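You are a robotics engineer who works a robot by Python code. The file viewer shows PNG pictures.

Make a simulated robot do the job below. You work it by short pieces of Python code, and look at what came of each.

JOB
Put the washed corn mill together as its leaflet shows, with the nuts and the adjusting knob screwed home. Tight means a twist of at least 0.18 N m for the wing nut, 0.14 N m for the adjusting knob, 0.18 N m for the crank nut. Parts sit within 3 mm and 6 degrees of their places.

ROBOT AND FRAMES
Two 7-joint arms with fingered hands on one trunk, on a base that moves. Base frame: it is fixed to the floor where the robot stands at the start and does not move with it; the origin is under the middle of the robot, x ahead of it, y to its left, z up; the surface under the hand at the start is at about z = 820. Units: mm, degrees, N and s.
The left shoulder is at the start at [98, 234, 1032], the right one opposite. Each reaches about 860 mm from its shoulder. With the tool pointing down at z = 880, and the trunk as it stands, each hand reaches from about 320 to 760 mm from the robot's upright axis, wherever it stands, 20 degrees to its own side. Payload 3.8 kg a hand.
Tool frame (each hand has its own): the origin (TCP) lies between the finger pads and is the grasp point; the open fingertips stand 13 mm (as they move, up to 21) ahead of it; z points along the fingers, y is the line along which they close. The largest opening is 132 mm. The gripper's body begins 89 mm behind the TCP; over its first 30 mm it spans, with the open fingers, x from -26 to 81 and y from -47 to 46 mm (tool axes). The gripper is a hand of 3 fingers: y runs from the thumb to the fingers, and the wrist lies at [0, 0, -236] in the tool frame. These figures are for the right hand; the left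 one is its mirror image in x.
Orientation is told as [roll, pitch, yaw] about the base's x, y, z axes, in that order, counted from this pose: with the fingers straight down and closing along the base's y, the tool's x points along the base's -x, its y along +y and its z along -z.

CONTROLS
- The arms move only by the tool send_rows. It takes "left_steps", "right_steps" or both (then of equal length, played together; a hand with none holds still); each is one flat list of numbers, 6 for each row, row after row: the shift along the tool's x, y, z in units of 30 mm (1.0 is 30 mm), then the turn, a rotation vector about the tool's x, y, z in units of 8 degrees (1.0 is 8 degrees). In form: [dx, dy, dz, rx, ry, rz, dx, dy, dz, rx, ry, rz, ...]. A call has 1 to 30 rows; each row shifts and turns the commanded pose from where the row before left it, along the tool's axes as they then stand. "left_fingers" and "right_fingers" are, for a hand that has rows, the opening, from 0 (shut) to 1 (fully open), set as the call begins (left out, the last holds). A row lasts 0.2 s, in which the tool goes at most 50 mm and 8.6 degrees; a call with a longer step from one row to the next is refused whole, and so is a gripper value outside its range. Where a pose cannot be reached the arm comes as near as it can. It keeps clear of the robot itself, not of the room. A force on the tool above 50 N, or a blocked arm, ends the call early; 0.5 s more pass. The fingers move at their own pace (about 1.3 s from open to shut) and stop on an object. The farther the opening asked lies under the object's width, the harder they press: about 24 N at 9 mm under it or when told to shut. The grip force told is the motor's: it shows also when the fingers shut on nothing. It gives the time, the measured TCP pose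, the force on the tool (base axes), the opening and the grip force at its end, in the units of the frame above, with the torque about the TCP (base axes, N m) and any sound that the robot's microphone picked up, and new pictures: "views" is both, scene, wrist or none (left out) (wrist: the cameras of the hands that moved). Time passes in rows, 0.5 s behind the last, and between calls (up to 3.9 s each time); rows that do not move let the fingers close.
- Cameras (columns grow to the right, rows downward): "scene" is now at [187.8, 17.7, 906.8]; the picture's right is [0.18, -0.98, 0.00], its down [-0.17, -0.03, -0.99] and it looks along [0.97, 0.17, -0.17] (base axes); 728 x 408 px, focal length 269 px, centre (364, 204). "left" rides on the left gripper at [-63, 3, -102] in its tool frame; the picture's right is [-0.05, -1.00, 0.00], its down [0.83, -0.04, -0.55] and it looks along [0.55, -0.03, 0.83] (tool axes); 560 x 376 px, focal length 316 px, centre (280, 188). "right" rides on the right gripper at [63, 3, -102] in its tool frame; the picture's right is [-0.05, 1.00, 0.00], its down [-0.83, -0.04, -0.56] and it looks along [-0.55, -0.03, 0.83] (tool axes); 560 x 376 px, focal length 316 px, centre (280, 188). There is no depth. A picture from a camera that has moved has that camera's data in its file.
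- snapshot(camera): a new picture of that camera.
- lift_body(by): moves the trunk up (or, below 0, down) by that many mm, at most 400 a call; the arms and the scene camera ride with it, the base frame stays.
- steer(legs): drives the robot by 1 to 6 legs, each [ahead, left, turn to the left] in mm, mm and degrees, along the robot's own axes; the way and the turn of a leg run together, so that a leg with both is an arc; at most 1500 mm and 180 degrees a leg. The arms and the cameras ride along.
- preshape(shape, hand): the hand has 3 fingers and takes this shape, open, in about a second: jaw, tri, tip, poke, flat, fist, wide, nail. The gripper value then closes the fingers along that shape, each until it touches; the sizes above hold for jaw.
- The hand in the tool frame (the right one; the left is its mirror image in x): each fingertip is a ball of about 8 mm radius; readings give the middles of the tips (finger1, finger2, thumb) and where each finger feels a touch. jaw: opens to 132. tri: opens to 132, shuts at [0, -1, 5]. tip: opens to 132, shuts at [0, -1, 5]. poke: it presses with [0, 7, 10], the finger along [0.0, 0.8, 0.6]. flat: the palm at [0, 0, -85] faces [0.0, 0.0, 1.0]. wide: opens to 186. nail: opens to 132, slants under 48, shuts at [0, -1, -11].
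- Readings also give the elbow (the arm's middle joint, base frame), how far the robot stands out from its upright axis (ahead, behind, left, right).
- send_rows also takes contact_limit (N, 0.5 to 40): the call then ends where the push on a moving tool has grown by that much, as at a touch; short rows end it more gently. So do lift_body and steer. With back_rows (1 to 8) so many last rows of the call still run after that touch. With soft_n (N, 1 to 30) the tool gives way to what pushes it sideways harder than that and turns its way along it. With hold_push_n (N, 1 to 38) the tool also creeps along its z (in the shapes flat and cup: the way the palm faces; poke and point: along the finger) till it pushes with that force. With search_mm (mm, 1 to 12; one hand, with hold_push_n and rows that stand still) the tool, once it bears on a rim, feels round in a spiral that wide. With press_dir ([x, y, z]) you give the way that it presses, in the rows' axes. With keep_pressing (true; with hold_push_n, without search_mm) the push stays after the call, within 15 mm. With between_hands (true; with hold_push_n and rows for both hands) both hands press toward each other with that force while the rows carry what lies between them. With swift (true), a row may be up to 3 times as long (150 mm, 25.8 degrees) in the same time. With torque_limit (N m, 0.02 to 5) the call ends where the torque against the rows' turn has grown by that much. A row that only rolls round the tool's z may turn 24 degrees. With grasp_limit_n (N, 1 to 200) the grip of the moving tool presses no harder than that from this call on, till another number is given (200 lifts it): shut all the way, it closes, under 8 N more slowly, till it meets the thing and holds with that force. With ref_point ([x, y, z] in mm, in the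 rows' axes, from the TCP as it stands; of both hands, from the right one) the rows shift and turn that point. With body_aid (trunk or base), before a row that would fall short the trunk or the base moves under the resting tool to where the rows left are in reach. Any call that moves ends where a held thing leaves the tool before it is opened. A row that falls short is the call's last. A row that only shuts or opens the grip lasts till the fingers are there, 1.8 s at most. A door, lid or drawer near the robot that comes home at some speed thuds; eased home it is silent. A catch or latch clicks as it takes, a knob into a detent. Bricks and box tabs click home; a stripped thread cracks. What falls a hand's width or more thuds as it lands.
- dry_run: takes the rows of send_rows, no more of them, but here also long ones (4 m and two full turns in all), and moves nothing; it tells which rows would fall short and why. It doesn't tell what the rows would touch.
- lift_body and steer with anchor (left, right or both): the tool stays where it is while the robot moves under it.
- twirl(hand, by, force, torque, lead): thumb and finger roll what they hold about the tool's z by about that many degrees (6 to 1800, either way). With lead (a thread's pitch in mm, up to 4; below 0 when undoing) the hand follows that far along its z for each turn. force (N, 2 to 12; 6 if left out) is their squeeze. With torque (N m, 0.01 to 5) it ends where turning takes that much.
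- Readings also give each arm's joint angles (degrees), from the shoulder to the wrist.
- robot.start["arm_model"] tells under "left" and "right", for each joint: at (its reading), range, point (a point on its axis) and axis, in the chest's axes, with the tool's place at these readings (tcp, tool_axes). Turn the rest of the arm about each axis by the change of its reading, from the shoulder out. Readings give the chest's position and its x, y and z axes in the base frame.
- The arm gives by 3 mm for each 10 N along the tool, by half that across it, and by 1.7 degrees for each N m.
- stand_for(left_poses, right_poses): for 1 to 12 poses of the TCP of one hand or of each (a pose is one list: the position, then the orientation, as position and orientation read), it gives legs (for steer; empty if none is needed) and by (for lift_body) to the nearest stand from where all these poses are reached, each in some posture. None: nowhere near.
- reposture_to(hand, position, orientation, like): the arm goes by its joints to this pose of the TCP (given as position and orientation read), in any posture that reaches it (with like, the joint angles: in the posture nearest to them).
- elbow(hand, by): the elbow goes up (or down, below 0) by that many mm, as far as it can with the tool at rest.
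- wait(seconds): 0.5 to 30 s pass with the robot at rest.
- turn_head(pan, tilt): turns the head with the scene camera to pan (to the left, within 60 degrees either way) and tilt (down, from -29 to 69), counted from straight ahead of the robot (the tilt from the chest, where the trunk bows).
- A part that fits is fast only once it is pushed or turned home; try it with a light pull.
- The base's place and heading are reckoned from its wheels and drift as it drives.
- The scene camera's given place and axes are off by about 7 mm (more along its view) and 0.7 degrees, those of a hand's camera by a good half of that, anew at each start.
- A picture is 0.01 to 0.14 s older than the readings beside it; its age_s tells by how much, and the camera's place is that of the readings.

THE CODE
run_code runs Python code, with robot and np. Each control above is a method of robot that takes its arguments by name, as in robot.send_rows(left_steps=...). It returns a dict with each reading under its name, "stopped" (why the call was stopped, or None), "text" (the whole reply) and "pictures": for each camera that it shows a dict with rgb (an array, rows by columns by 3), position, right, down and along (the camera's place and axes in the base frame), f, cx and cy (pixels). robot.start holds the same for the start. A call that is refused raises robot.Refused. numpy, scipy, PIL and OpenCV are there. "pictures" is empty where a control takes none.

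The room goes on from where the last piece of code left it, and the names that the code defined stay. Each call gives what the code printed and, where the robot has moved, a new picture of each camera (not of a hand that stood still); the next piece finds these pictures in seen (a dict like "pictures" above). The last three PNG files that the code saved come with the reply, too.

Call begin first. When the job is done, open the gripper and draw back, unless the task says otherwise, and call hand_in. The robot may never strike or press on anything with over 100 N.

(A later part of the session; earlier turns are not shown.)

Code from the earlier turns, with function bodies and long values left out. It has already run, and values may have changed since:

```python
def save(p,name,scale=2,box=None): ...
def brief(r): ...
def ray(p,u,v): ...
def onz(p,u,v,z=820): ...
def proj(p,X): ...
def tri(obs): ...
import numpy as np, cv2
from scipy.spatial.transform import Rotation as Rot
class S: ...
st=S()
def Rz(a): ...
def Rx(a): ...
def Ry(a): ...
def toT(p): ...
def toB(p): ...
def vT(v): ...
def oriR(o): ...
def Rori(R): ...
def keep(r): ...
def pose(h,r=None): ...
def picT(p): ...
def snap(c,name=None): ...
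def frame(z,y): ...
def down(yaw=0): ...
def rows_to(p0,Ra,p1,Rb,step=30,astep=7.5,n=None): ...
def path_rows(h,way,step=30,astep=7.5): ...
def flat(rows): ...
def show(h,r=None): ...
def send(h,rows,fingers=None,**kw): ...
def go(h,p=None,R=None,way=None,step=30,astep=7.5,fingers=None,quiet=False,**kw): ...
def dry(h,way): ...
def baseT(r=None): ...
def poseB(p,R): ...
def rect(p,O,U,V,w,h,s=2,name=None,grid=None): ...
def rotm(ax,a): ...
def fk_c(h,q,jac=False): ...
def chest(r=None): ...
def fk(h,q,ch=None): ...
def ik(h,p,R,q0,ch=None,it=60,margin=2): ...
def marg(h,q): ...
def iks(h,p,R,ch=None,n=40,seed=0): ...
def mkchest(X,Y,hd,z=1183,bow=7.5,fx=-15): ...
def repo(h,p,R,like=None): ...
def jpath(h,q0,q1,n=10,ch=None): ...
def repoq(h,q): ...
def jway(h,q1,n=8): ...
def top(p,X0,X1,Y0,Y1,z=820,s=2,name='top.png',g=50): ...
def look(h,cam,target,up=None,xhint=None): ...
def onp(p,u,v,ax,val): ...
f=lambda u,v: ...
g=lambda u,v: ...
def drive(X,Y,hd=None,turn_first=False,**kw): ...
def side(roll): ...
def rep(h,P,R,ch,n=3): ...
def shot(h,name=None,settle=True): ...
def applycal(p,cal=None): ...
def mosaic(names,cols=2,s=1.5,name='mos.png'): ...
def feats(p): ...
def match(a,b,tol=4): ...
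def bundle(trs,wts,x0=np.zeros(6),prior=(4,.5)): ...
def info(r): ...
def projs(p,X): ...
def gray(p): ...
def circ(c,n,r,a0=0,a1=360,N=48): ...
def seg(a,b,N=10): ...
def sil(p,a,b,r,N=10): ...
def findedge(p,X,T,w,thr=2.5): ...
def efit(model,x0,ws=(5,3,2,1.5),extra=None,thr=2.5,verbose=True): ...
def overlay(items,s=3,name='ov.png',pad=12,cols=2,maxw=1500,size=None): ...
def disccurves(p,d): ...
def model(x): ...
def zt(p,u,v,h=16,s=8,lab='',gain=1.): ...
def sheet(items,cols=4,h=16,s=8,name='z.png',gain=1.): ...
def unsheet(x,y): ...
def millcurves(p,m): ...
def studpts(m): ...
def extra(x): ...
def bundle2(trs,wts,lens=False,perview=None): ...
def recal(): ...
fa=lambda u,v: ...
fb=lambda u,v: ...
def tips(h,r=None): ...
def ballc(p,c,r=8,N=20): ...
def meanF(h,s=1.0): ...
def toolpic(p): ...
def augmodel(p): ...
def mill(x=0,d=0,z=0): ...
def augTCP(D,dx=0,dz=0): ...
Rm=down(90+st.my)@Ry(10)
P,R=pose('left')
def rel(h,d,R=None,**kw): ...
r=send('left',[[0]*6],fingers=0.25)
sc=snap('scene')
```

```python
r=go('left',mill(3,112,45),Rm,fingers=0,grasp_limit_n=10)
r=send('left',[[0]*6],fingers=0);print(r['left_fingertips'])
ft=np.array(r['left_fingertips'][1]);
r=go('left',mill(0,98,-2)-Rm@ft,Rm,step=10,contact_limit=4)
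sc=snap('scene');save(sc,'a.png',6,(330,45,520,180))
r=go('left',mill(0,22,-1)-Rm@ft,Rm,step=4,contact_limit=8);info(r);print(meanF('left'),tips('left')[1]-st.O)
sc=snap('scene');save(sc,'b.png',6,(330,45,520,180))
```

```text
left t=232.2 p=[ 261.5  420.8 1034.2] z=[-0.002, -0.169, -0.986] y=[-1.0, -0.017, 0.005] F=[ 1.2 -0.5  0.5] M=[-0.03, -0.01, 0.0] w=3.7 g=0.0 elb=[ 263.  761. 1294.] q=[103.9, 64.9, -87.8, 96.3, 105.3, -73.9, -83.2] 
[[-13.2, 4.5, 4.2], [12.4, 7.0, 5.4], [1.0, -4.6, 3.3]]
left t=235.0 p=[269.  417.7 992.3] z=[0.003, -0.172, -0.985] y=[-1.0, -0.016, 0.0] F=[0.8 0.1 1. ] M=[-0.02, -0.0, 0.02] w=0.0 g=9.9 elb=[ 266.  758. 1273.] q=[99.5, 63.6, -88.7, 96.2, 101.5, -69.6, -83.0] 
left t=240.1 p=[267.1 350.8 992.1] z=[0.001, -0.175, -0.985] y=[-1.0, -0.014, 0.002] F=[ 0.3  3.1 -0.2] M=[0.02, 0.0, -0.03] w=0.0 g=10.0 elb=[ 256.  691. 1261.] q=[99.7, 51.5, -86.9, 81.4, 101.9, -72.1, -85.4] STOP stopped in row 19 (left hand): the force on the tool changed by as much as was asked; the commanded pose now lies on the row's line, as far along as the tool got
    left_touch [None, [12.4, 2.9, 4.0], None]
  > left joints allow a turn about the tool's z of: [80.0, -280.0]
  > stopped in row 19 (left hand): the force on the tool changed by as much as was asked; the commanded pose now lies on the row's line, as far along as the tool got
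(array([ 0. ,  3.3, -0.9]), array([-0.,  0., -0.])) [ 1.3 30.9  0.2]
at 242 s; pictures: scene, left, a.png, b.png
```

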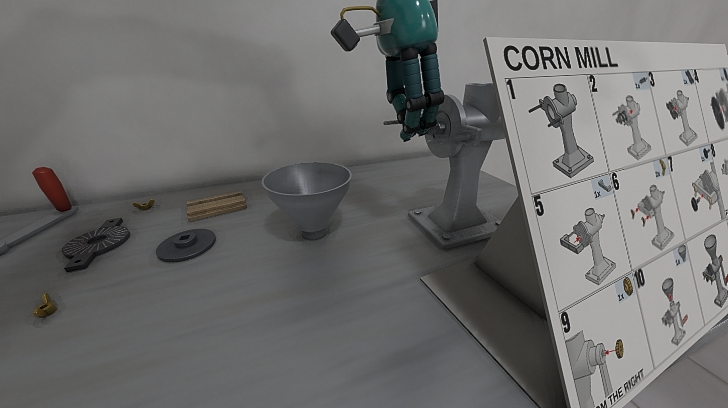

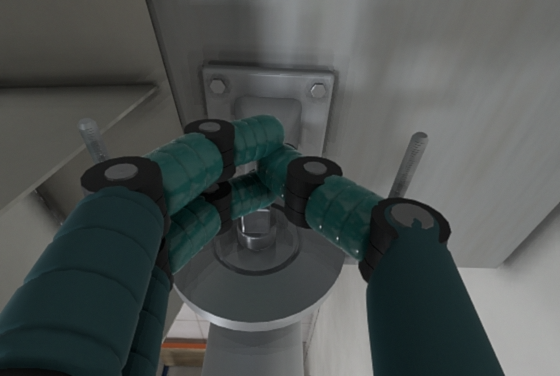

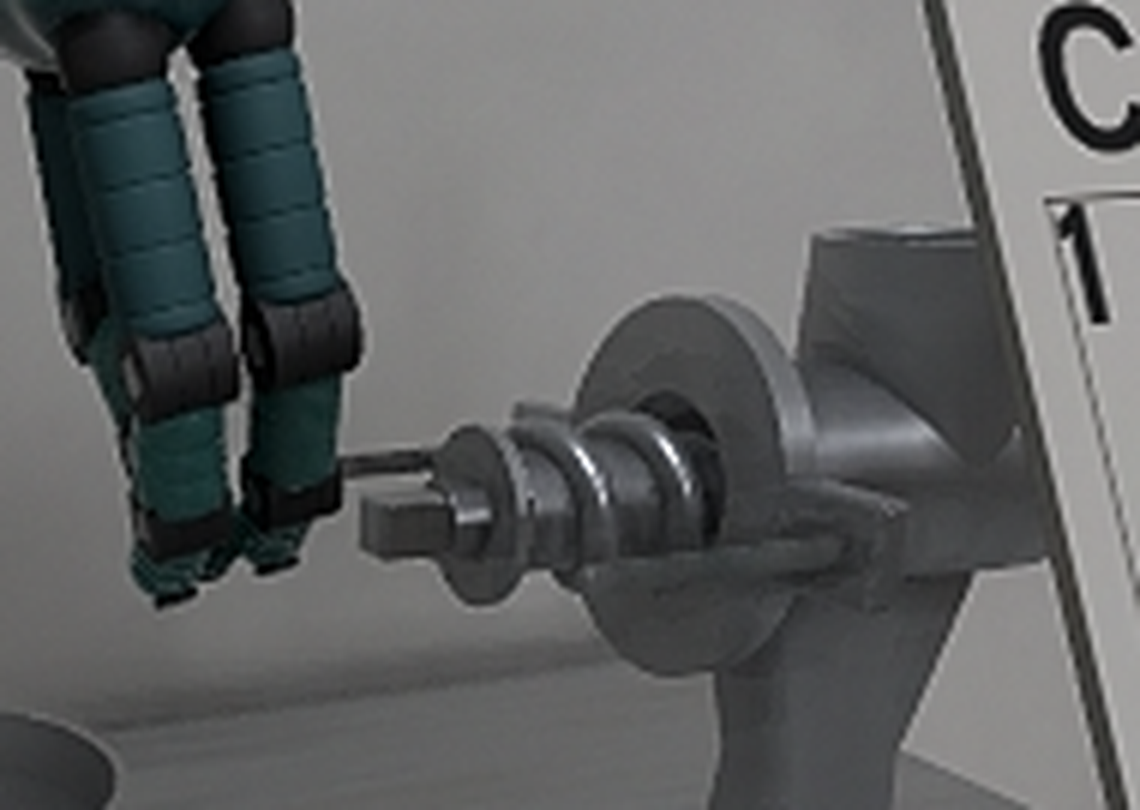

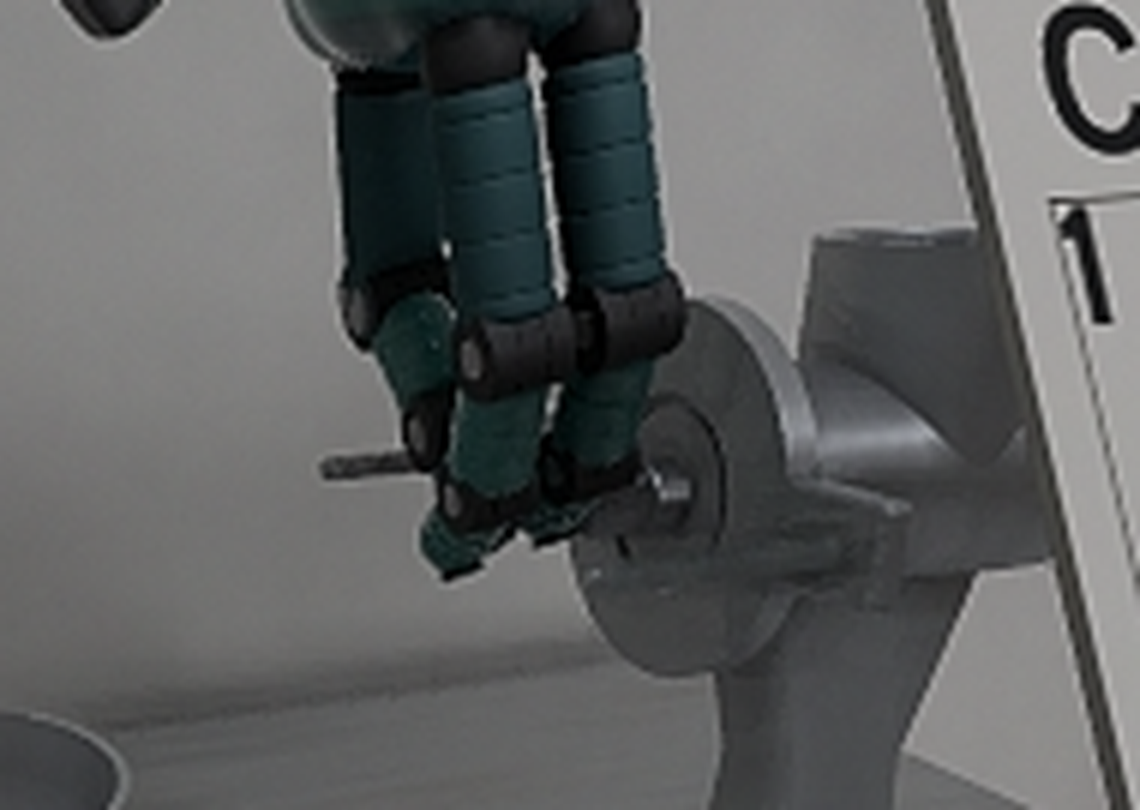

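```python
r=rel('left',[0,-6,0],step=1,contact_limit=8);print(meanF('left'),tips('left')[1]-st.O)
r=go('left',way=[(mill(0,70,5),Rm),(mill(0,110,60),Rm)],fingers=0.6)
r=go('left',mill(0,40,50),down(91)@Ry(15));p=shot('left','A10');save(p,'a.png',4,(150,60,400,340))
```

```text
left t=245.1 p=[267.3 350.5 992.1] z=[0.001, -0.175, -0.985] y=[-1.0, -0.014, 0.002] F=[ 0.4  4.7 -0.4] M=[-0.01, -0.03, -0.01] w=0.0 g=10.0 elb=[ 255.  688. 1258.] q=[99.6, 51.4, -86.7, 81.3, 101.8, -72.3, -85.4] STOP stopped in row 5 (left hand): the force on the tool changed by as much as was asked; the commanded pose now lies on the row's line, as far along as the tool got
    left_touch [None, [13.0, 3.2, 4.0], None]
(array([ 0.2,  5.3, -0.1]), array([-0., -0., -0.])) [ 1.3 30.7  0.3]
left t=247.6 p=[ 258.7  415.3 1049.8] z=[0.006, -0.179, -0.984] y=[-1.0, -0.026, -0.002] F=[-0.6 -0.  -0.1] M=[0.0, 0.0, -0.03] w=77.9 g=0.1 elb=[ 267.  758. 1291.] q=[102.6, 64.4, -83.2, 95.9, 104.2, -77.1, -81.8] 
left t=248.7 p=[ 260.8  346.9 1038.8] z=[0.005, -0.255, -0.967] y=[-1.0, -0.013, -0.002] F=[-0.9 -0.5 -0.4] M=[-0.0, -0.01, 0.03] w=78.0 g=0.0 elb=[ 257.  706. 1276.] q=[101.9, 55.3, -83.3, 85.5, 102.4, -72.2, -83.7]
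at 249 s; pictures: scene, left, a.png
```

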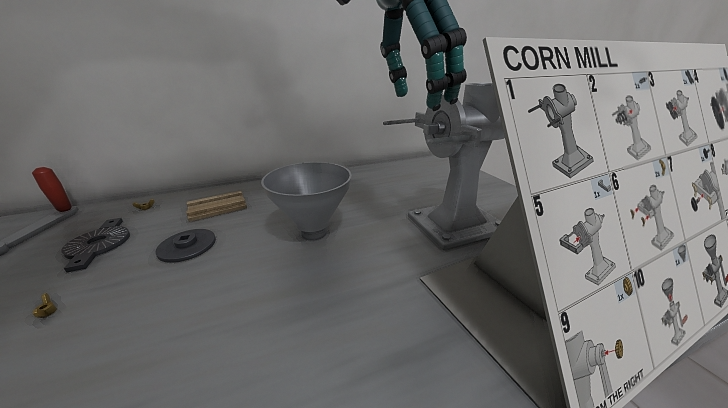

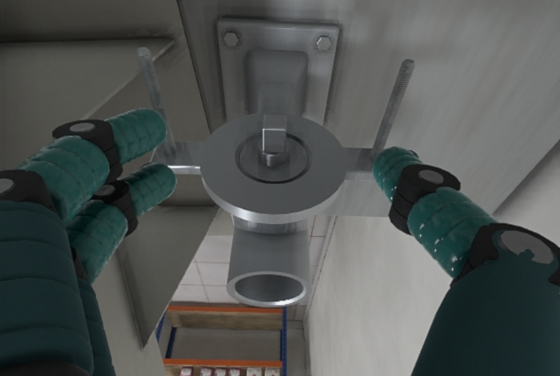

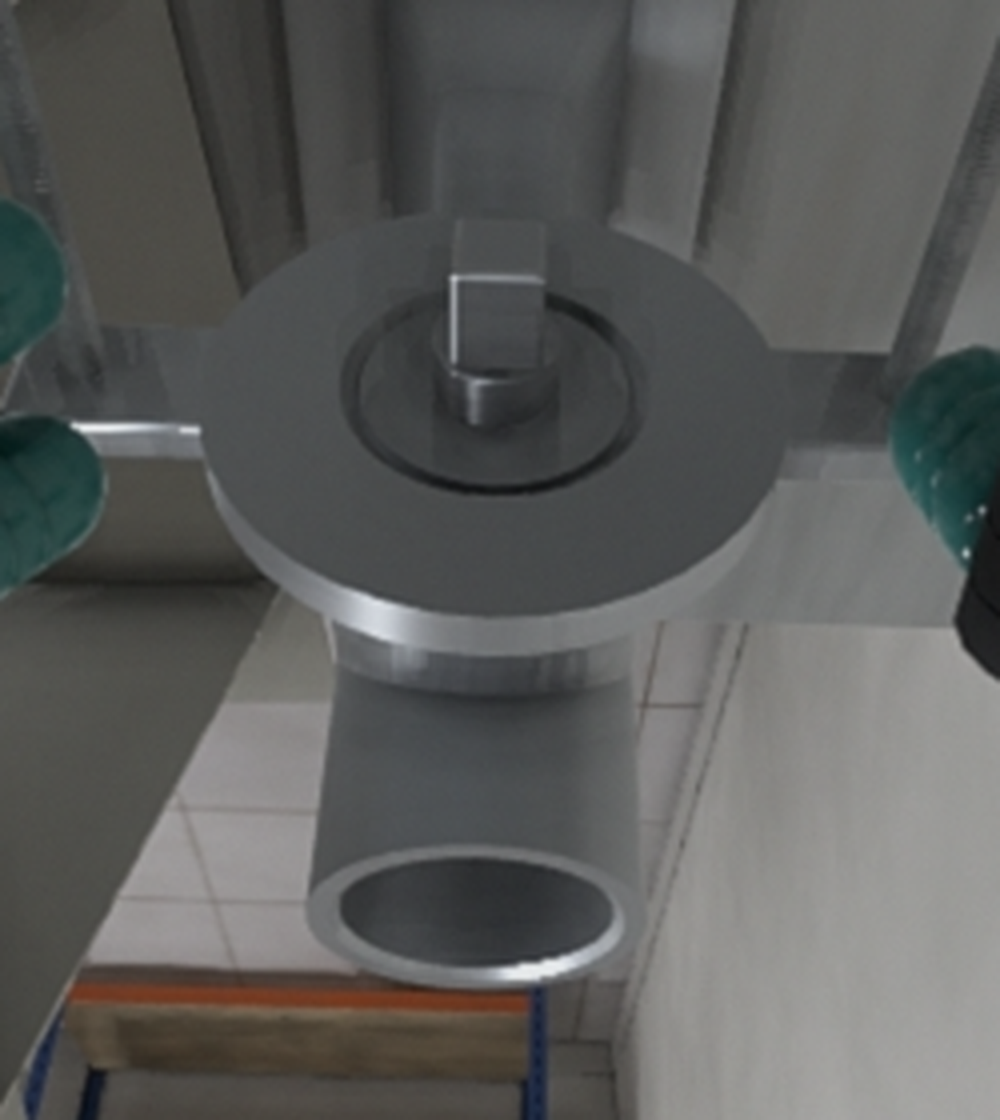

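```python
r=go('left',way=[(mill(20,120,70),down(91)@Ry(5)),([370,640,1010],down(160)),([400,760,980],down(-110)),([419,817.4,930],down(-35))]);info(r)
r=keep(robot.preshape(shape='jaw',hand='left'))
r=go('left',[419,817.4,880],down(-35),fingers=0.75)
p=shot('left','F1');print(st.last['left_fingertips'])
def fdisc(p,x,R=np.eye(3)):
    c=np.array(x[:3]);M=R@Rot.from_rotvec(np.radians(x[3:6])).as_matrix();a=np.radians
    def cc(o,r,a0,a1,N):
        t=a(a0+(a1-a0)*(np.arange(N)+.5)/N)[:,None];return (p,c+M@np.array(o,float)+r*(np.cos(t)*M[:,0]+np.sin(t)*M[:,1]),-np.sin(t)*M[:,0]+np.cos(t)*M[:,1])
    return [cc([0,0,0],40,25,155,24),cc([0,0,0],40,205,335,24),cc([58,0,0],3.3,0,360,14),cc([-58,0,0],3.3,0,360,14),cc([0,0,0],11.8,0,360,20)]
m=lambda x:fdisc(p,[x[0],x[1],828,0,0,x[2]])
x=efit(m,[419,817.4,.75]);print(x);overlay(m(x),s=4,cols=1,size=800);Fd=x
```

```text
left t=257.8 p=[417.6 818.3 930.7] z=[0.001, -0.001, -1.0] y=[0.572, 0.82, 0.0] F=[-0.2  0.1 -0.4] M=[-0.0, -0.01, -0.02] w=78.0 g=0.0 elb=[ 199.  992. 1278.] q=[81.7, 108.0, -97.0, 95.3, 106.6, -66.3, 99.5] 
  > left joints allow a turn about the tool's z of: [270.0, -70.0]
left t=259.6 p=[419.4 816.5 879.5] z=[0.0, -0.002, -1.0] y=[0.574, 0.819, -0.002] F=[-0.5  0.8 -0.5] M=[0.0, 0.0, 0.0] w=105.8 g=1.8 elb=[ 211.  979. 1264.] q=[76.4, 103.8, -99.3, 93.4, 106.5, -58.5, 99.3] 
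[[-11.8, 54.2, 6.3], [12.0, 54.8, 5.2], [0.1, -55.9, 4.9]]
fit n 78 med 0.497
[418.9 817.6   1.6]
at 260 s; pictures: scene, left, ov.png
```

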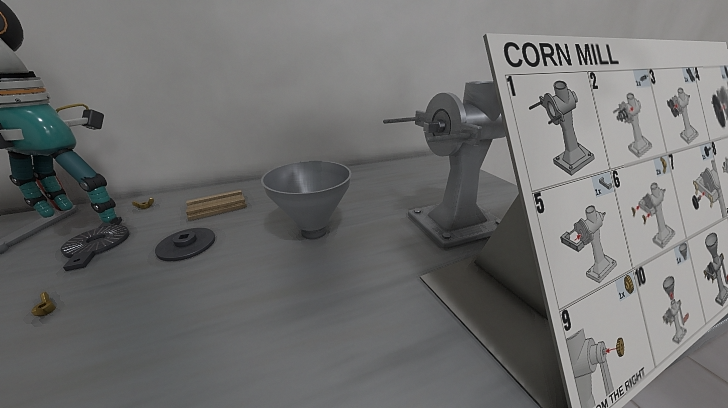

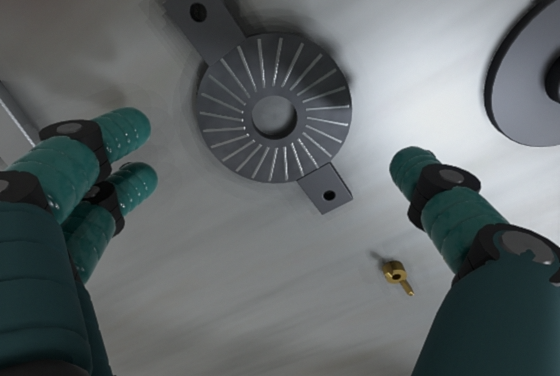

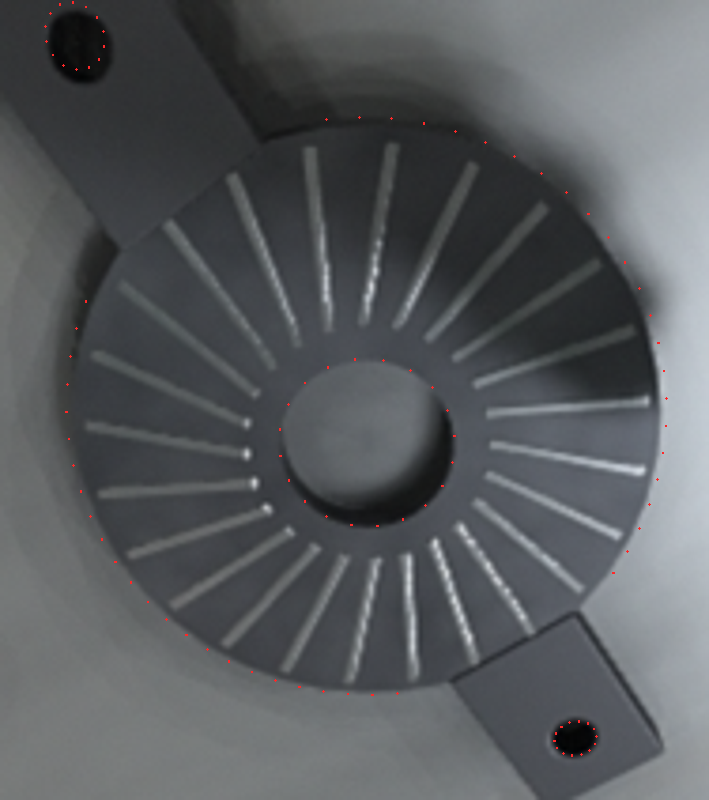

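```python
r=go('left',[419.2,817.6,845],down(-35),fingers=0.70)
r=go('left',[419.2,817.6,824],down(-35),step=2,contact_limit=3);info(r)
print(meanF('left'),st.last['left_fingertips'],tips('left'))
p=shot('left','F2',settle=False)
```

```text
left t=261.1 p=[417.5 818.3 844.9] z=[-0.003, -0.002, -1.0] y=[0.574, 0.819, -0.003] F=[0.4 0.7 0.2] M=[-0.01, 0.01, -0.03] w=92.2 g=0.1 elb=[ 224.  967. 1251.] q=[72.7, 100.5, -100.5, 91.4, 106.7, -53.6, 99.0] 
left t=263.2 p=[419.6 818.3 832.8] z=[-0.001, 0.005, -1.0] y=[0.574, 0.819, 0.003] F=[0.4 0.3 0.2] M=[0.0, 0.01, -0.03] w=92.2 g=0.1 elb=[ 228.  962. 1249.] q=[71.6, 99.3, -100.8, 90.5, 106.6, -52.2, 99.1] STOP stopped in row 8 (left hand): the force on the tool changed by as much as was asked; the commanded pose now lies on the row's line, as far along as the tool got
    left_touch [[-13.6, 58.7, 14.5], [13.5, 46.8, 6.3], None]
  > left joints allow a turn about the tool's z of: [270.0, -70.0]
  > stopped in row 8 (left hand): the force on the tool changed by as much as was asked; the commanded pose now lies on the row's line, as far along as the tool got
(array([-0.4,  0.2,  0.9]), array([ 0.1, -0. , -0. ])) [[-11.9, 54.3, 5.6], [12.2, 54.0, 6.3], [-0.8, -55.1, 4.0]] [[460.5 855.9 827.8]
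 [440.6 869.5 827.1]
 [388.7 772.6 829.2]]
at 264 s; pictures: scene, left
```

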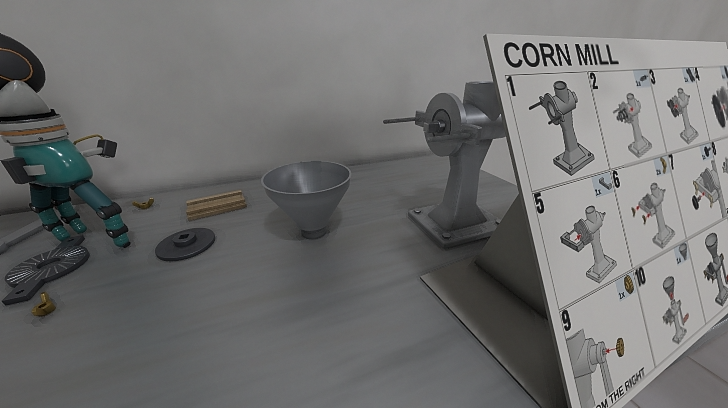

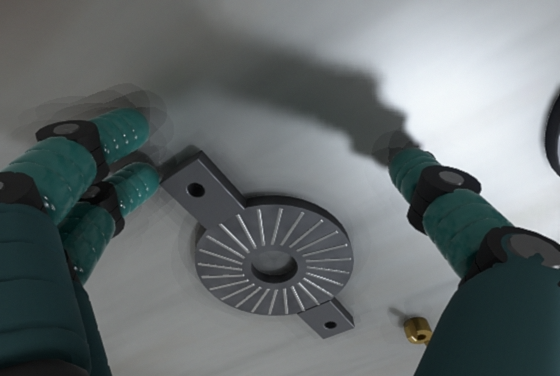

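```python
print('table z by touch ~',tips('left')[:,2]-8)
r=go('left',[421,821,890],down(-35),step=10);info(r)
p=shot('left','F3')
F2=st.pics['F2'];h1,h2=onz(F2,196,190,827),onz(F2,331,325,827);c=(h1+h2)/2;print(h1,h2,c,np.linalg.norm(h1-h2))
m=lambda x:fdisc(p,[x[0],x[1],x[3],0,0,x[2]])
x=efit(m,[c[0],c[1],np.degrees(np.arctan2(h1[1]-h2[1],h1[0]-h2[0])),827]);print(x);overlay(m(x),s=4,cols=1,size=700);Fd=x
```

```text
table z by touch ~ [819.8 819.1 821.2]
left t=265.8 p=[419.1 820.1 890.3] z=[-0.001, -0.004, -1.0] y=[0.575, 0.818, -0.003] F=[0.  0.8 1. ] M=[0.03, -0.02, 0.02] w=91.2 g=0.0 elb=[ 211.  982. 1266.] q=[75.5, 104.8, -96.8, 93.4, 106.7, -60.4, 98.7] 
  > left joints allow a turn about the tool's z of: [270.0, -70.0]
[424.7 854.  827. ] [308.1 850.3 827. ] [366.4 852.2 827. ] 116.66941940432292
fit n 98 med 0.125
[366.1 850.2   1.8 825. ]
at 266 s; pictures: scene, left, ov.png
```

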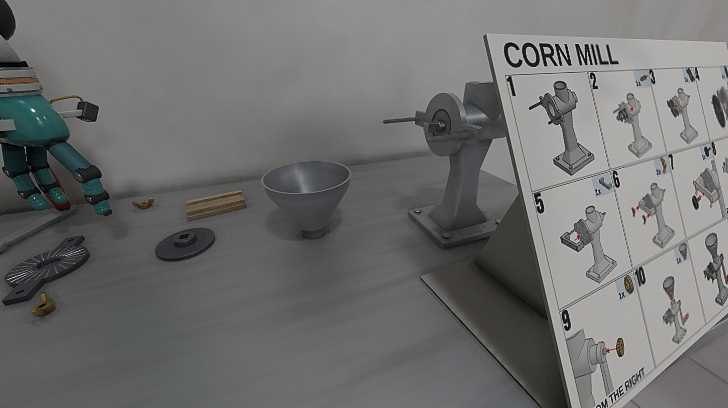

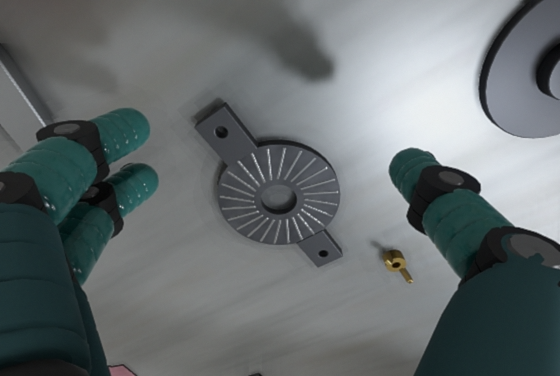

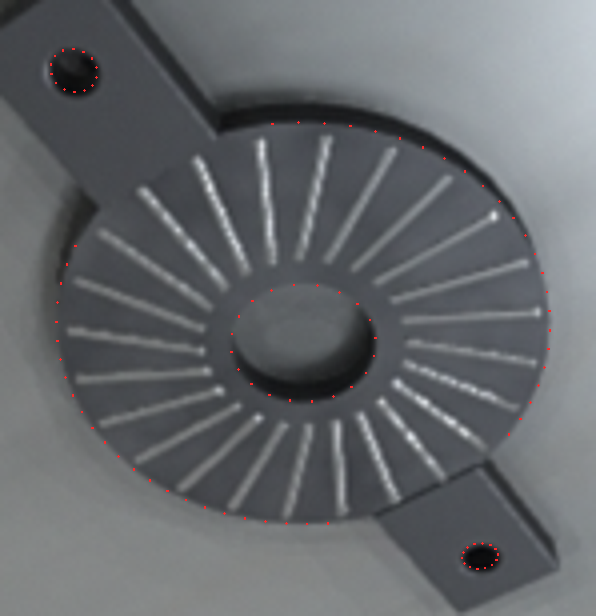

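```python
Rf=down(-33.2)@Rx(-1)
r=go('left',[366.1,850.5,850],Rf,fingers=0.70)
p=shot('left','F4');m=lambda x:fdisc(p,[x[0],x[1],x[3],0,0,x[2]])
x=efit(m,Fd);print(x,efit.sd)
if np.linalg.norm(x[:2]-Fd[:2])<3:
    r=go('left',[x[0],x[1]+.3,824],Rf,step=2,contact_limit=3);info(r)
    print(meanF('left'),tips('left'));p=shot('left','F5',settle=False)
```

```text
left t=267.4 p=[368.  850.5 850. ] z=[0.016, 0.015, -1.0] y=[0.544, 0.839, 0.021] F=[ 1.   0.5 -0.4] M=[-0.02, -0.03, 0.01] w=91.2 g=0.2 elb=[ 191. 1001. 1274.] q=[69.4, 109.9, -100.1, 105.5, 99.4, -49.9, 107.5] 
fit n 84 med 0.242
[366.1 851.1   1.5 826.3] [0.  0.  0.1 0.1]
left t=270.4 p=[366.7 850.5 834.1] z=[0.014, 0.012, -1.0] y=[0.544, 0.839, 0.017] F=[-0.8  0.9  2.3] M=[-0.05, 0.0, -0.01] w=92.0 g=0.1 elb=[ 197. 1000. 1267.] q=[67.8, 108.3, -100.8, 104.6, 99.2, -47.6, 107.6] STOP stopped in row 10 (left hand): the force on the tool changed by as much as was asked; the commanded pose now lies on the row's line, as far along as the tool got
    left_touch [None, None, [0.6, -60.5, 13.5]]
  > left joints allow a turn about the tool's z of: [280.0, -60.0]
  > stopped in row 10 (left hand): the force on the tool changed by as much as was asked; the commanded pose now lies on the row's line, as far along as the tool got
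(array([0.2, 0.3, 0. ]), array([-0.,  0., -0.])) [[406.4 889.4 829.2]
 [386.5 901.6 829.7]
 [336.7 804.7 828.6]]
at 271 s; pictures: scene, left
```

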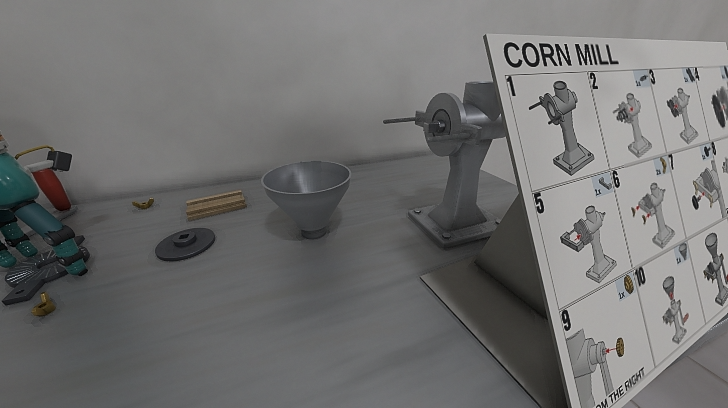

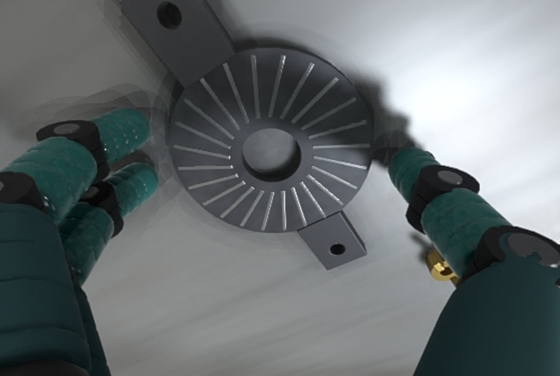

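```python
Rf=down(-33.2)@Rx(-0.3)
P,R=pose('left');r=go('left',[P[0]-.3,P[1]+.3,P[2]],Rf)
r=send('left',[[0]*6]*5,hold_push_n=3);show('left');print(tips('left'))
r=send('left',[[0]*6]*6,fingers=0,hold_push_n=3,grasp_limit_n=200);show('left');info(r);print(r['left_fingertips'])
p=shot('left','F6',settle=False)
r=rel('left',[0,0,16],step=4);print(meanF('left'));print(st.last['left_fingertips'])
p=shot('left','F7',settle=False);mosaic(['F6','F7'],s=1.25)
```

```text
left t=271.9 p=[363.5 851.3 834.8] z=[0.003, 0.008, -1.0] y=[0.552, 0.834, 0.009] F=[-0.4  0.3 -0.6] M=[0.02, -0.02, 0.01] w=91.2 g=0.0 elb=[ 197. 1001. 1268.] q=[67.7, 108.1, -100.8, 103.9, 100.6, -47.7, 105.7] 
left t=273.1 p=[363.6 851.2 834.5] z=[0.001, 0.005, -1.0] y=[0.553, 0.833, 0.005] F=[-0.2  1.4  4.8] M=[-0.14, 0.06, -0.03] w=92.1 g=0.1 elb=[ 197. 1001. 1268.] q=[67.6, 108.1, -100.8, 103.7, 100.9, -47.5, 105.5] 
    left_touch [[-10.9, 56.4, 13.8], None, [0.0, -61.4, 12.8]]
[[403.6 889.8 829.2]
 [383.8 902.3 829.8]
 [332.9 806.  830.2]]
left t=274.8 p=[365.9 851.1 835.4] z=[0.003, 0.008, -1.0] y=[0.553, 0.833, 0.009] F=[-0.4  1.5  7.3] M=[-0.08, 0.04, -0.07] w=67.8 g=19.3 elb=[ 197. 1001. 1268.] q=[67.7, 108.1, -100.7, 103.9, 100.5, -47.8, 105.8] 
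    left_touch [[-10.7, 36.1, 7.8], [10.3, 35.1, 7.7], [-0.6, -40.0, 6.7]]
  > left_mean force: [0.24, 0.19, 3.64]
  > right_mean force: [0.03, -0.06, 0.14]
  > left joints allow a turn about the tool's z of: [270.0, -60.0]
[[-11.9, 41.2, 4.9], [12.3, 39.3, 5.5], [-0.4, -45.5, 3.8]]
left t=276.0 p=[365.7 852.6 847. ] z=[0.002, 0.007, -1.0] y=[0.553, 0.833, 0.007] F=[ 0.6  0.5 -2.8] M=[0.0, 0.0, 0.01] w=55.7 g=24.3 elb=[ 192. 1004. 1272.] q=[68.4, 109.8, -99.6, 104.9, 100.9, -49.8, 105.5] 
    left_touch [[-8.2, 34.9, 14.5], [7.3, 34.1, 14.2], [-4.9, -43.4, 12.8]]
(array([ 0.3, -0.3, -3.1]), array([-0., -0., -0.]))
[[-11.9, 34.6, 5.3], [12.0, 34.1, 4.3], [-0.2, -39.0, 4.2]]
at 277 s; pictures: scene, left, mos.png
```

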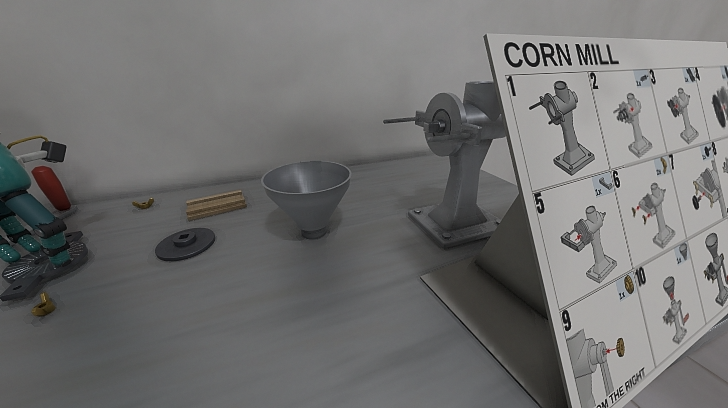

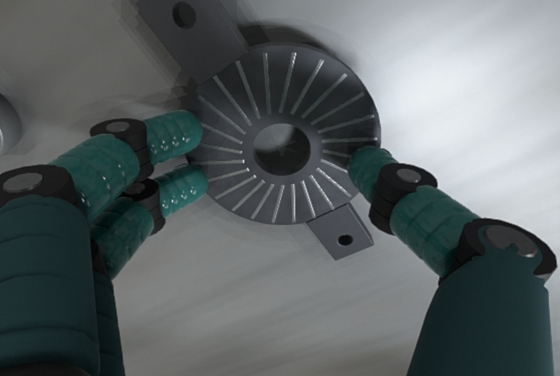

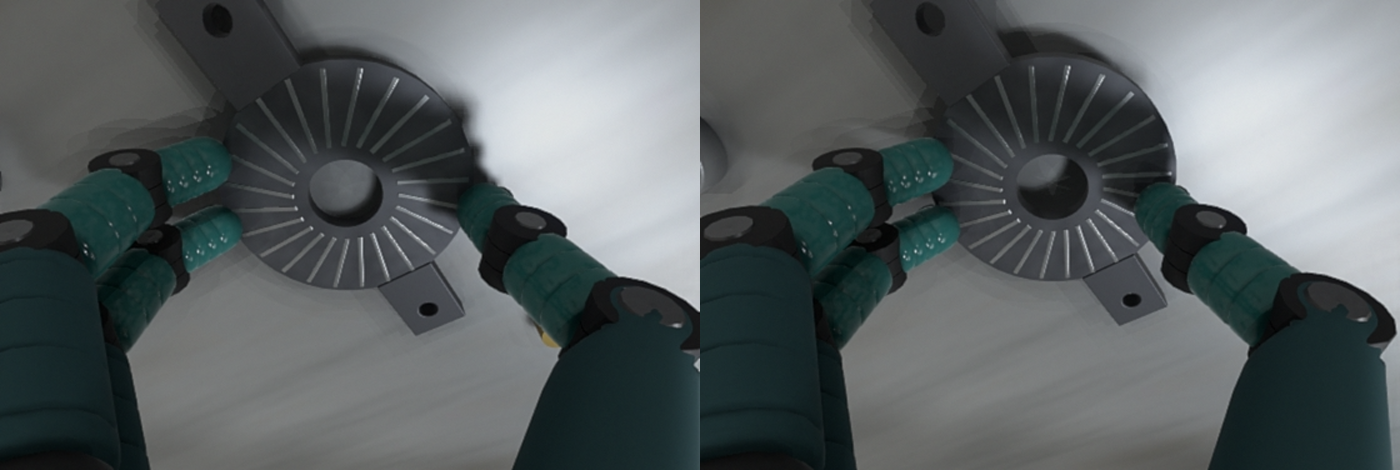

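```python
def fit_held(n,x0):
    q=toolpic(st.pics[n]);m=lambda x:fdisc(q,x,Rt0)
    x=efit(m,x0,ws=(6,4,2,1.5));return x,m
P,R=st.pics['F6']['tool'];Rt0=R.T@Rz(1.6);c0=R.T@(np.array([366.1,851,826.5])-P);print(c0)
x6,m=fit_held('F6',[*c0,0,0,0]);print('F6',x6)
x7,m=fit_held('F7',x6+[0,-4,4,0,0,0]);print('F7',x7)
print(meanF('left',8),st.last['left_fingertips'],st.last['left_gripper_width'],st.last.get('left_touch'))
shot('left','F8',settle=False);x8,m=fit_held('F8',x7);print('F8',x8);overlay(m(x8),s=4,cols=1,size=800,pad=25)
```

```text
[-0.3 -0.1  8.9]
fit n 76 med 0.244
F6 [-0.1 -0.3  9.2 -0.   0.9  0.3]
fit n 78 med 0.188
F7 [-0.2 -3.5 13.2 -0.5  0.5  0.3]
(array([ 0.7,  0.4, -2.8]), array([0., 0., 0.])) [[-11.9, 34.6, 5.3], [12.0, 34.1, 4.3], [-0.2, -39.0, 4.2]] 55.7 [[-8.1, 34.9, 14.4], [7.3, 34.2, 13.8], [-5.3, -42.9, 13.4]]
fit n 79 med 0.229
F8 [-0.2 -3.5 13.2 -0.5  0.5  0.3]
at 285 s; pictures: scene, ov.png
```

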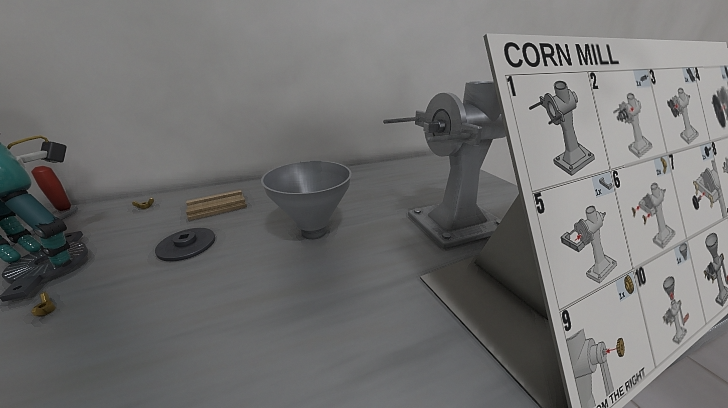

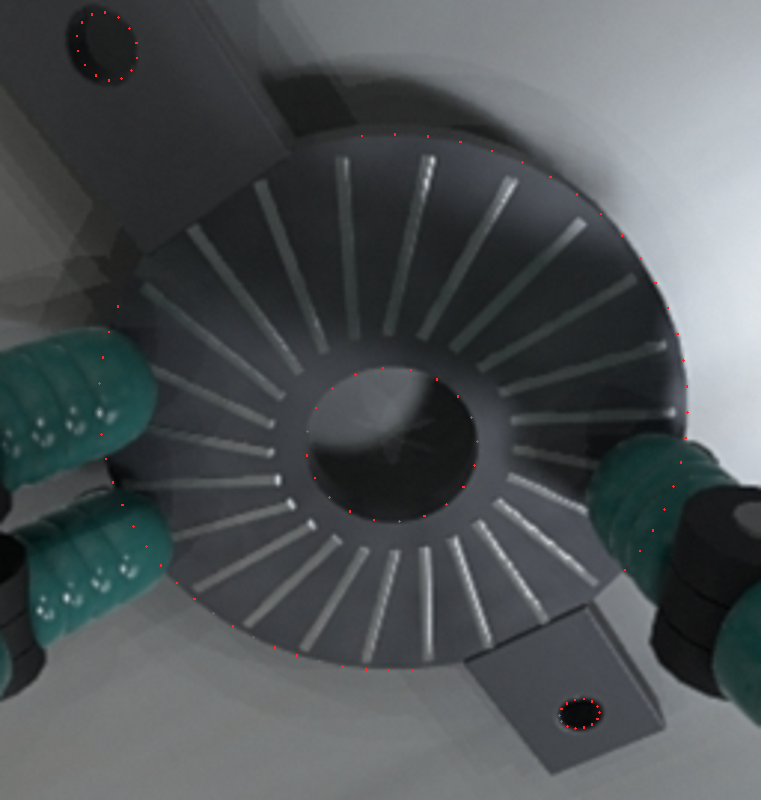

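```python
Rf2=down(-113.7)
r=go('left',way=[([366,851,863],Rf),([385,815,863],down(-75)),([440,740,863],Rf2)],step=10,astep=3);info(r)
p=shot('left','F9');xh,m=fit_held('F9',x8);print(xh)
sc=snap('scene');
for n in ('A8s','A9s'): pass
print([onz(sc,*uv,832) for uv in [(186,208),(242,197)]])
top(st.pics['A7'],420,550,560,740,z=832,s=4,g=20);
```

```text
left t=291.2 p=[440.6 738.3 864.2] z=[0.002, 0.001, -1.0] y=[0.916, -0.402, 0.002] F=[ 0.4 -0.4 -2.3] M=[0.02, -0.02, 0.01] w=55.7 g=23.6 elb=[ 249.  929. 1233.] q=[73.3, 91.7, -91.2, 85.9, 103.6, -62.2, 27.3] 
    left_touch [[-7.3, 35.3, 14.4], [6.8, 33.7, 14.2], [-5.2, -42.4, 12.5]]
  > left joints allow a turn about the tool's z of: [200.0, -140.0]
fit n 79 med 0.231
[-1.3 -5.4 13.1 -1.1  0.1  0.8]
[array([445.4, 694. , 832. ]), array([459.4, 601.5, 832. ])]
at 292 s; pictures: scene, left, top.png
```

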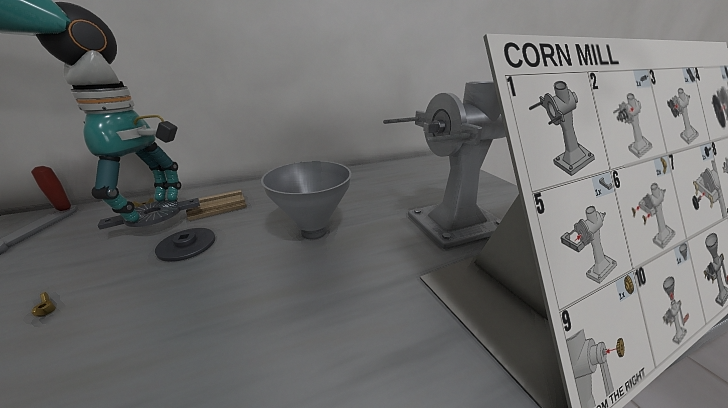

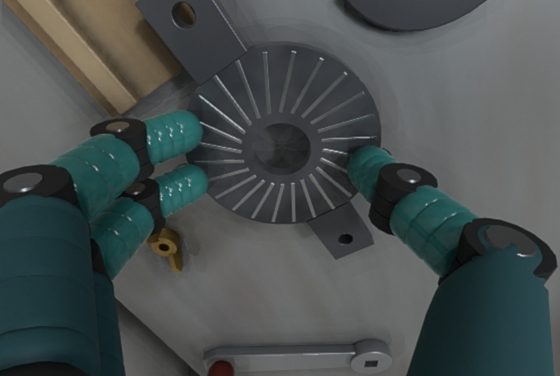

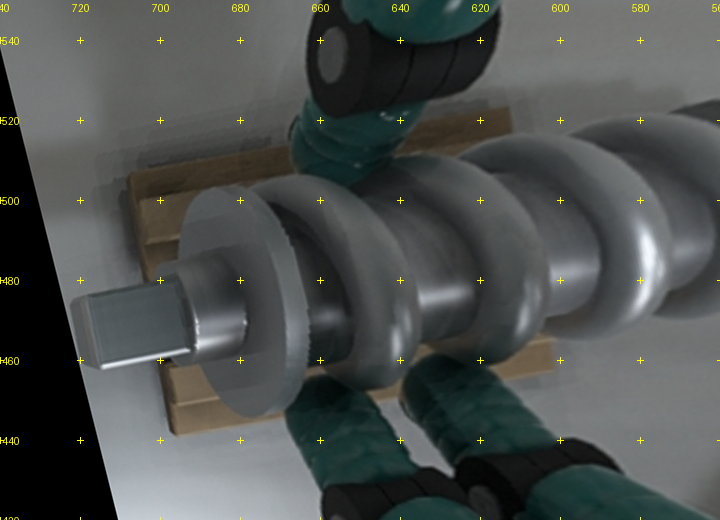

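```python
T=np.array([483,653,863.])-Rf2@[-.5,-4.5,0]
r=go('left',T,Rf2,step=10)
r=go('left',T-[0,0,18],Rf2,step=1.5,contact_limit=3.5);print(meanF('left'))
```

```text
left t=294.2 p=[487.8 652.2 864.7] z=[0.002, 0.001, -1.0] y=[0.916, -0.4, 0.002] F=[-0.  -0.4 -2. ] M=[0.01, -0.0, 0.03] w=55.6 g=23.9 elb=[ 275.  841. 1199.] q=[77.0, 73.8, -89.6, 63.2, 105.4, -68.8, 23.7] 
    left_touch [[-7.0, 35.2, 13.0], [7.0, 33.7, 13.9], [-5.1, -42.3, 13.3]]
left t=296.7 p=[486.4 651.  854. ] z=[-0.006, 0.003, -1.0] y=[0.916, -0.4, -0.007] F=[ 0.6 -1.  -0.9] M=[-0.02, -0.03, 0.01] w=55.6 g=24.0 elb=[ 277.  836. 1194.] q=[76.0, 72.8, -89.3, 62.2, 105.5, -68.5, 23.3] STOP stopped in row 10 (left hand): the force on the tool changed by as much as was asked; the commanded pose now lies on the row's line, as far along as the tool got
    left_touch [[-6.7, 34.5, 13.6], [7.4, 35.2, 14.2], [-4.6, -42.8, 12.8]]
(array([-0.7,  0.4, -1.7]), array([0., 0., 0.]))
at 298 s; pictures: scene, left
```

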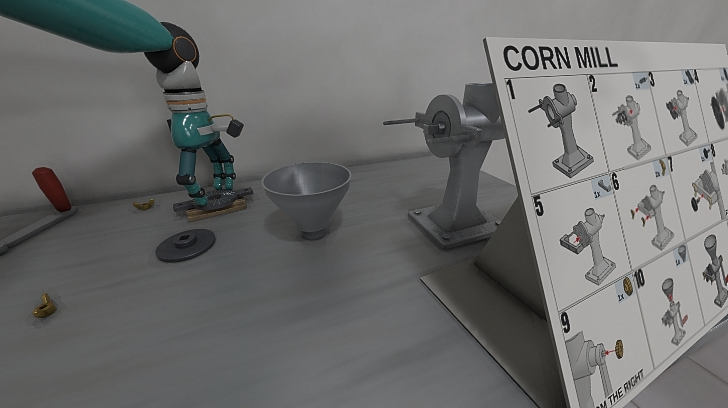

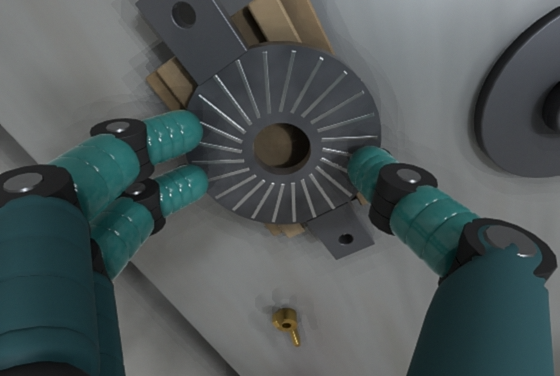

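```python
P,R=pose('left')
r=go('left',way=[(P+[0,0,2],Rf2),(P+[5.5,1,2],Rf2),(P+[5.5,1,-1],Rf2)],step=2);print(meanF('left'))
r=send('left',[[0]*6]*2,fingers=0.72);show('left')
p=shot('left','F10');m=lambda x:fdisc(p,[x[0],x[1],x[3],0,0,x[2]])
P,R=pose('left');c=P+R@[-.5,-4.5,13]
x=efit(m,[c[0],c[1],-78.6,c[2]]);print(x);overlay(m(x),s=4,cols=1,size=700,pad=30);Fd=x
```

```text
left t=299.3 p=[491.6 652.9 853.9] z=[0.002, -0.005, -1.0] y=[0.913, -0.408, 0.003] F=[ 0.1 -0.6 -1.3] M=[0.05, -0.05, -0.02] w=55.6 g=24.8 elb=[ 277.  833. 1191.] q=[75.5, 72.6, -88.8, 60.8, 105.8, -68.2, 21.6] 
    left_touch [[-6.9, 34.7, 14.5], [7.4, 34.9, 14.9], [-5.1, -42.7, 13.8]]
(array([-0.2,  0.6,  0. ]), array([ 0.1, -0. , -0. ]))
left t=301.6 p=[491.3 652.1 852.1] z=[0.0, -0.008, -1.0] y=[0.913, -0.408, 0.003] F=[-0.2 -0.2  0.3] M=[0.01, 0.04, -0.02] w=94.5 g=0.0 elb=[ 276.  838. 1190.] q=[75.3, 72.5, -88.7, 60.8, 105.8, -68.1, 21.5] 
fit n 87 med 0.182
[487.7 653.2 -78.6 841.3]
at 302 s; pictures: scene, left, ov.png
```

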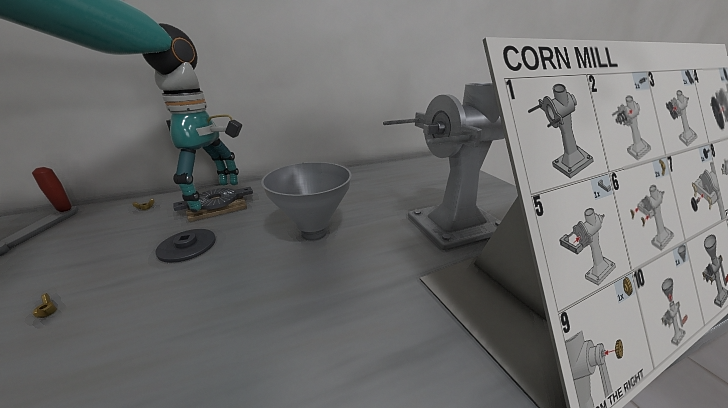

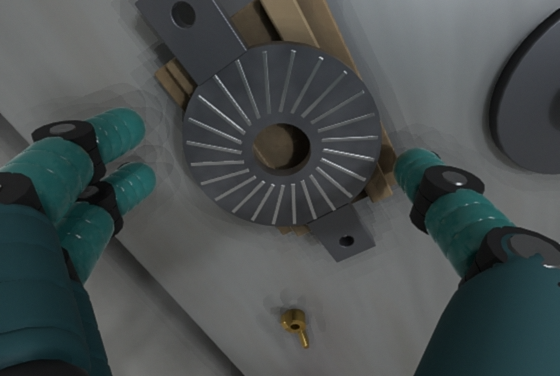

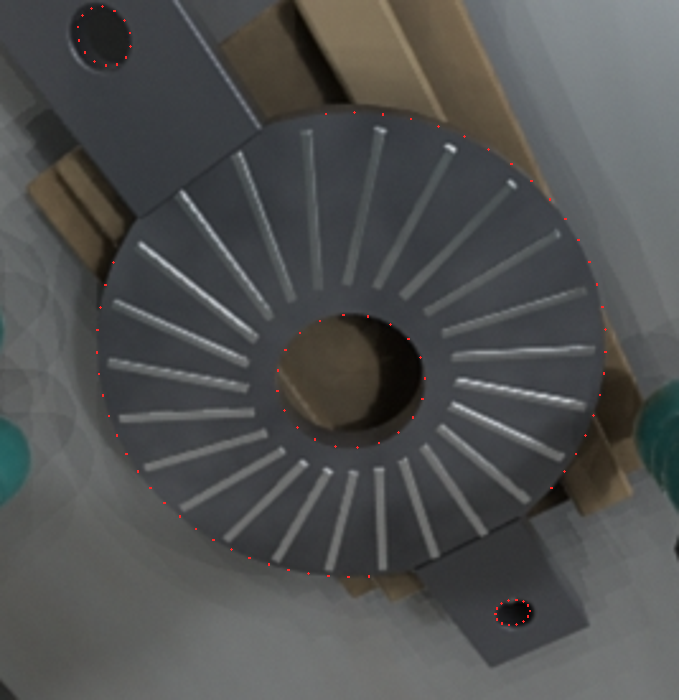

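```python
Rf2=down(-111.8)@Rx(-0.5)
r=go('left',[487.4,653.3,842.2],Rf2,step=2,contact_limit=3);info(r)
r=send('left',[[0]*6]*2,fingers=0,grasp_limit_n=15);show('left');print(r['left_fingertips'])
r=rel('left',[0,0,12],step=4);print(meanF('left',2));print(st.last['left_fingertips'],st.last.get('left_touch'))
shot('left','F11',settle=False)
Rt0=Rf2.T@Rz(-78.6);xh,m=fit_held('F11',[0,0,2,0,0,0]);print(xh);overlay(m(xh),s=4,cols=1,size=700,pad=30)
```

```text
left t=303.6 p=[488.2 654.  843.8] z=[0.009, -0.002, -1.0] y=[0.929, -0.37, 0.009] F=[-0.1  0.4  0.5] M=[-0.01, 0.0, 0.0] w=94.5 g=0.0 elb=[ 277.  837. 1191.] q=[74.6, 72.8, -89.1, 62.4, 104.9, -66.5, 25.3] 
  > left joints allow a turn about the tool's z of: [190.0, -150.0]
left t=305.3 p=[489.9 654.8 842.5] z=[0.008, -0.003, -1.0] y=[0.928, -0.371, 0.009] F=[0.3 0.2 1. ] M=[0.02, 0.01, 0.01] w=69.8 g=14.7 elb=[ 275.  836. 1188.] q=[74.5, 72.7, -89.1, 62.2, 104.9, -66.5, 25.1] 
    left_touch [[-9.5, 37.1, 5.4], [9.8, 37.6, 4.8], [-1.6, -40.3, 4.0]]
[[-12.2, 42.2, 4.9], [12.3, 41.3, 5.1], [0.1, -45.2, 4.6]]
left t=306.3 p=[488.6 653.2 854. ] z=[0.01, -0.004, -1.0] y=[0.928, -0.371, 0.01] F=[ 0.5 -0.2 -2.1] M=[0.02, 0.02, -0.02] w=70.0 g=15.0 elb=[ 273.  840. 1195.] q=[75.5, 73.8, -88.7, 63.5, 104.6, -67.7, 25.8] 
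    left_touch [[-9.8, 36.8, 4.9], [9.4, 35.3, 4.3], [-0.7, -39.7, 4.3]]
(array([-0.2,  1.4, -2.6]), array([-0., -0.,  0.]))
[[-12.2, 42.2, 4.9], [12.3, 41.3, 5.1], [0.1, -45.2, 4.6]] [[-9.8, 37.2, 5.0], [9.5, 36.6, 4.6], [-1.0, -40.1, 4.5]]
fit n 80 med 0.168
[ 0.6 -2.4  2.7  0.5  1.3  0.4]
at 308 s; pictures: scene, left, ov.png
```

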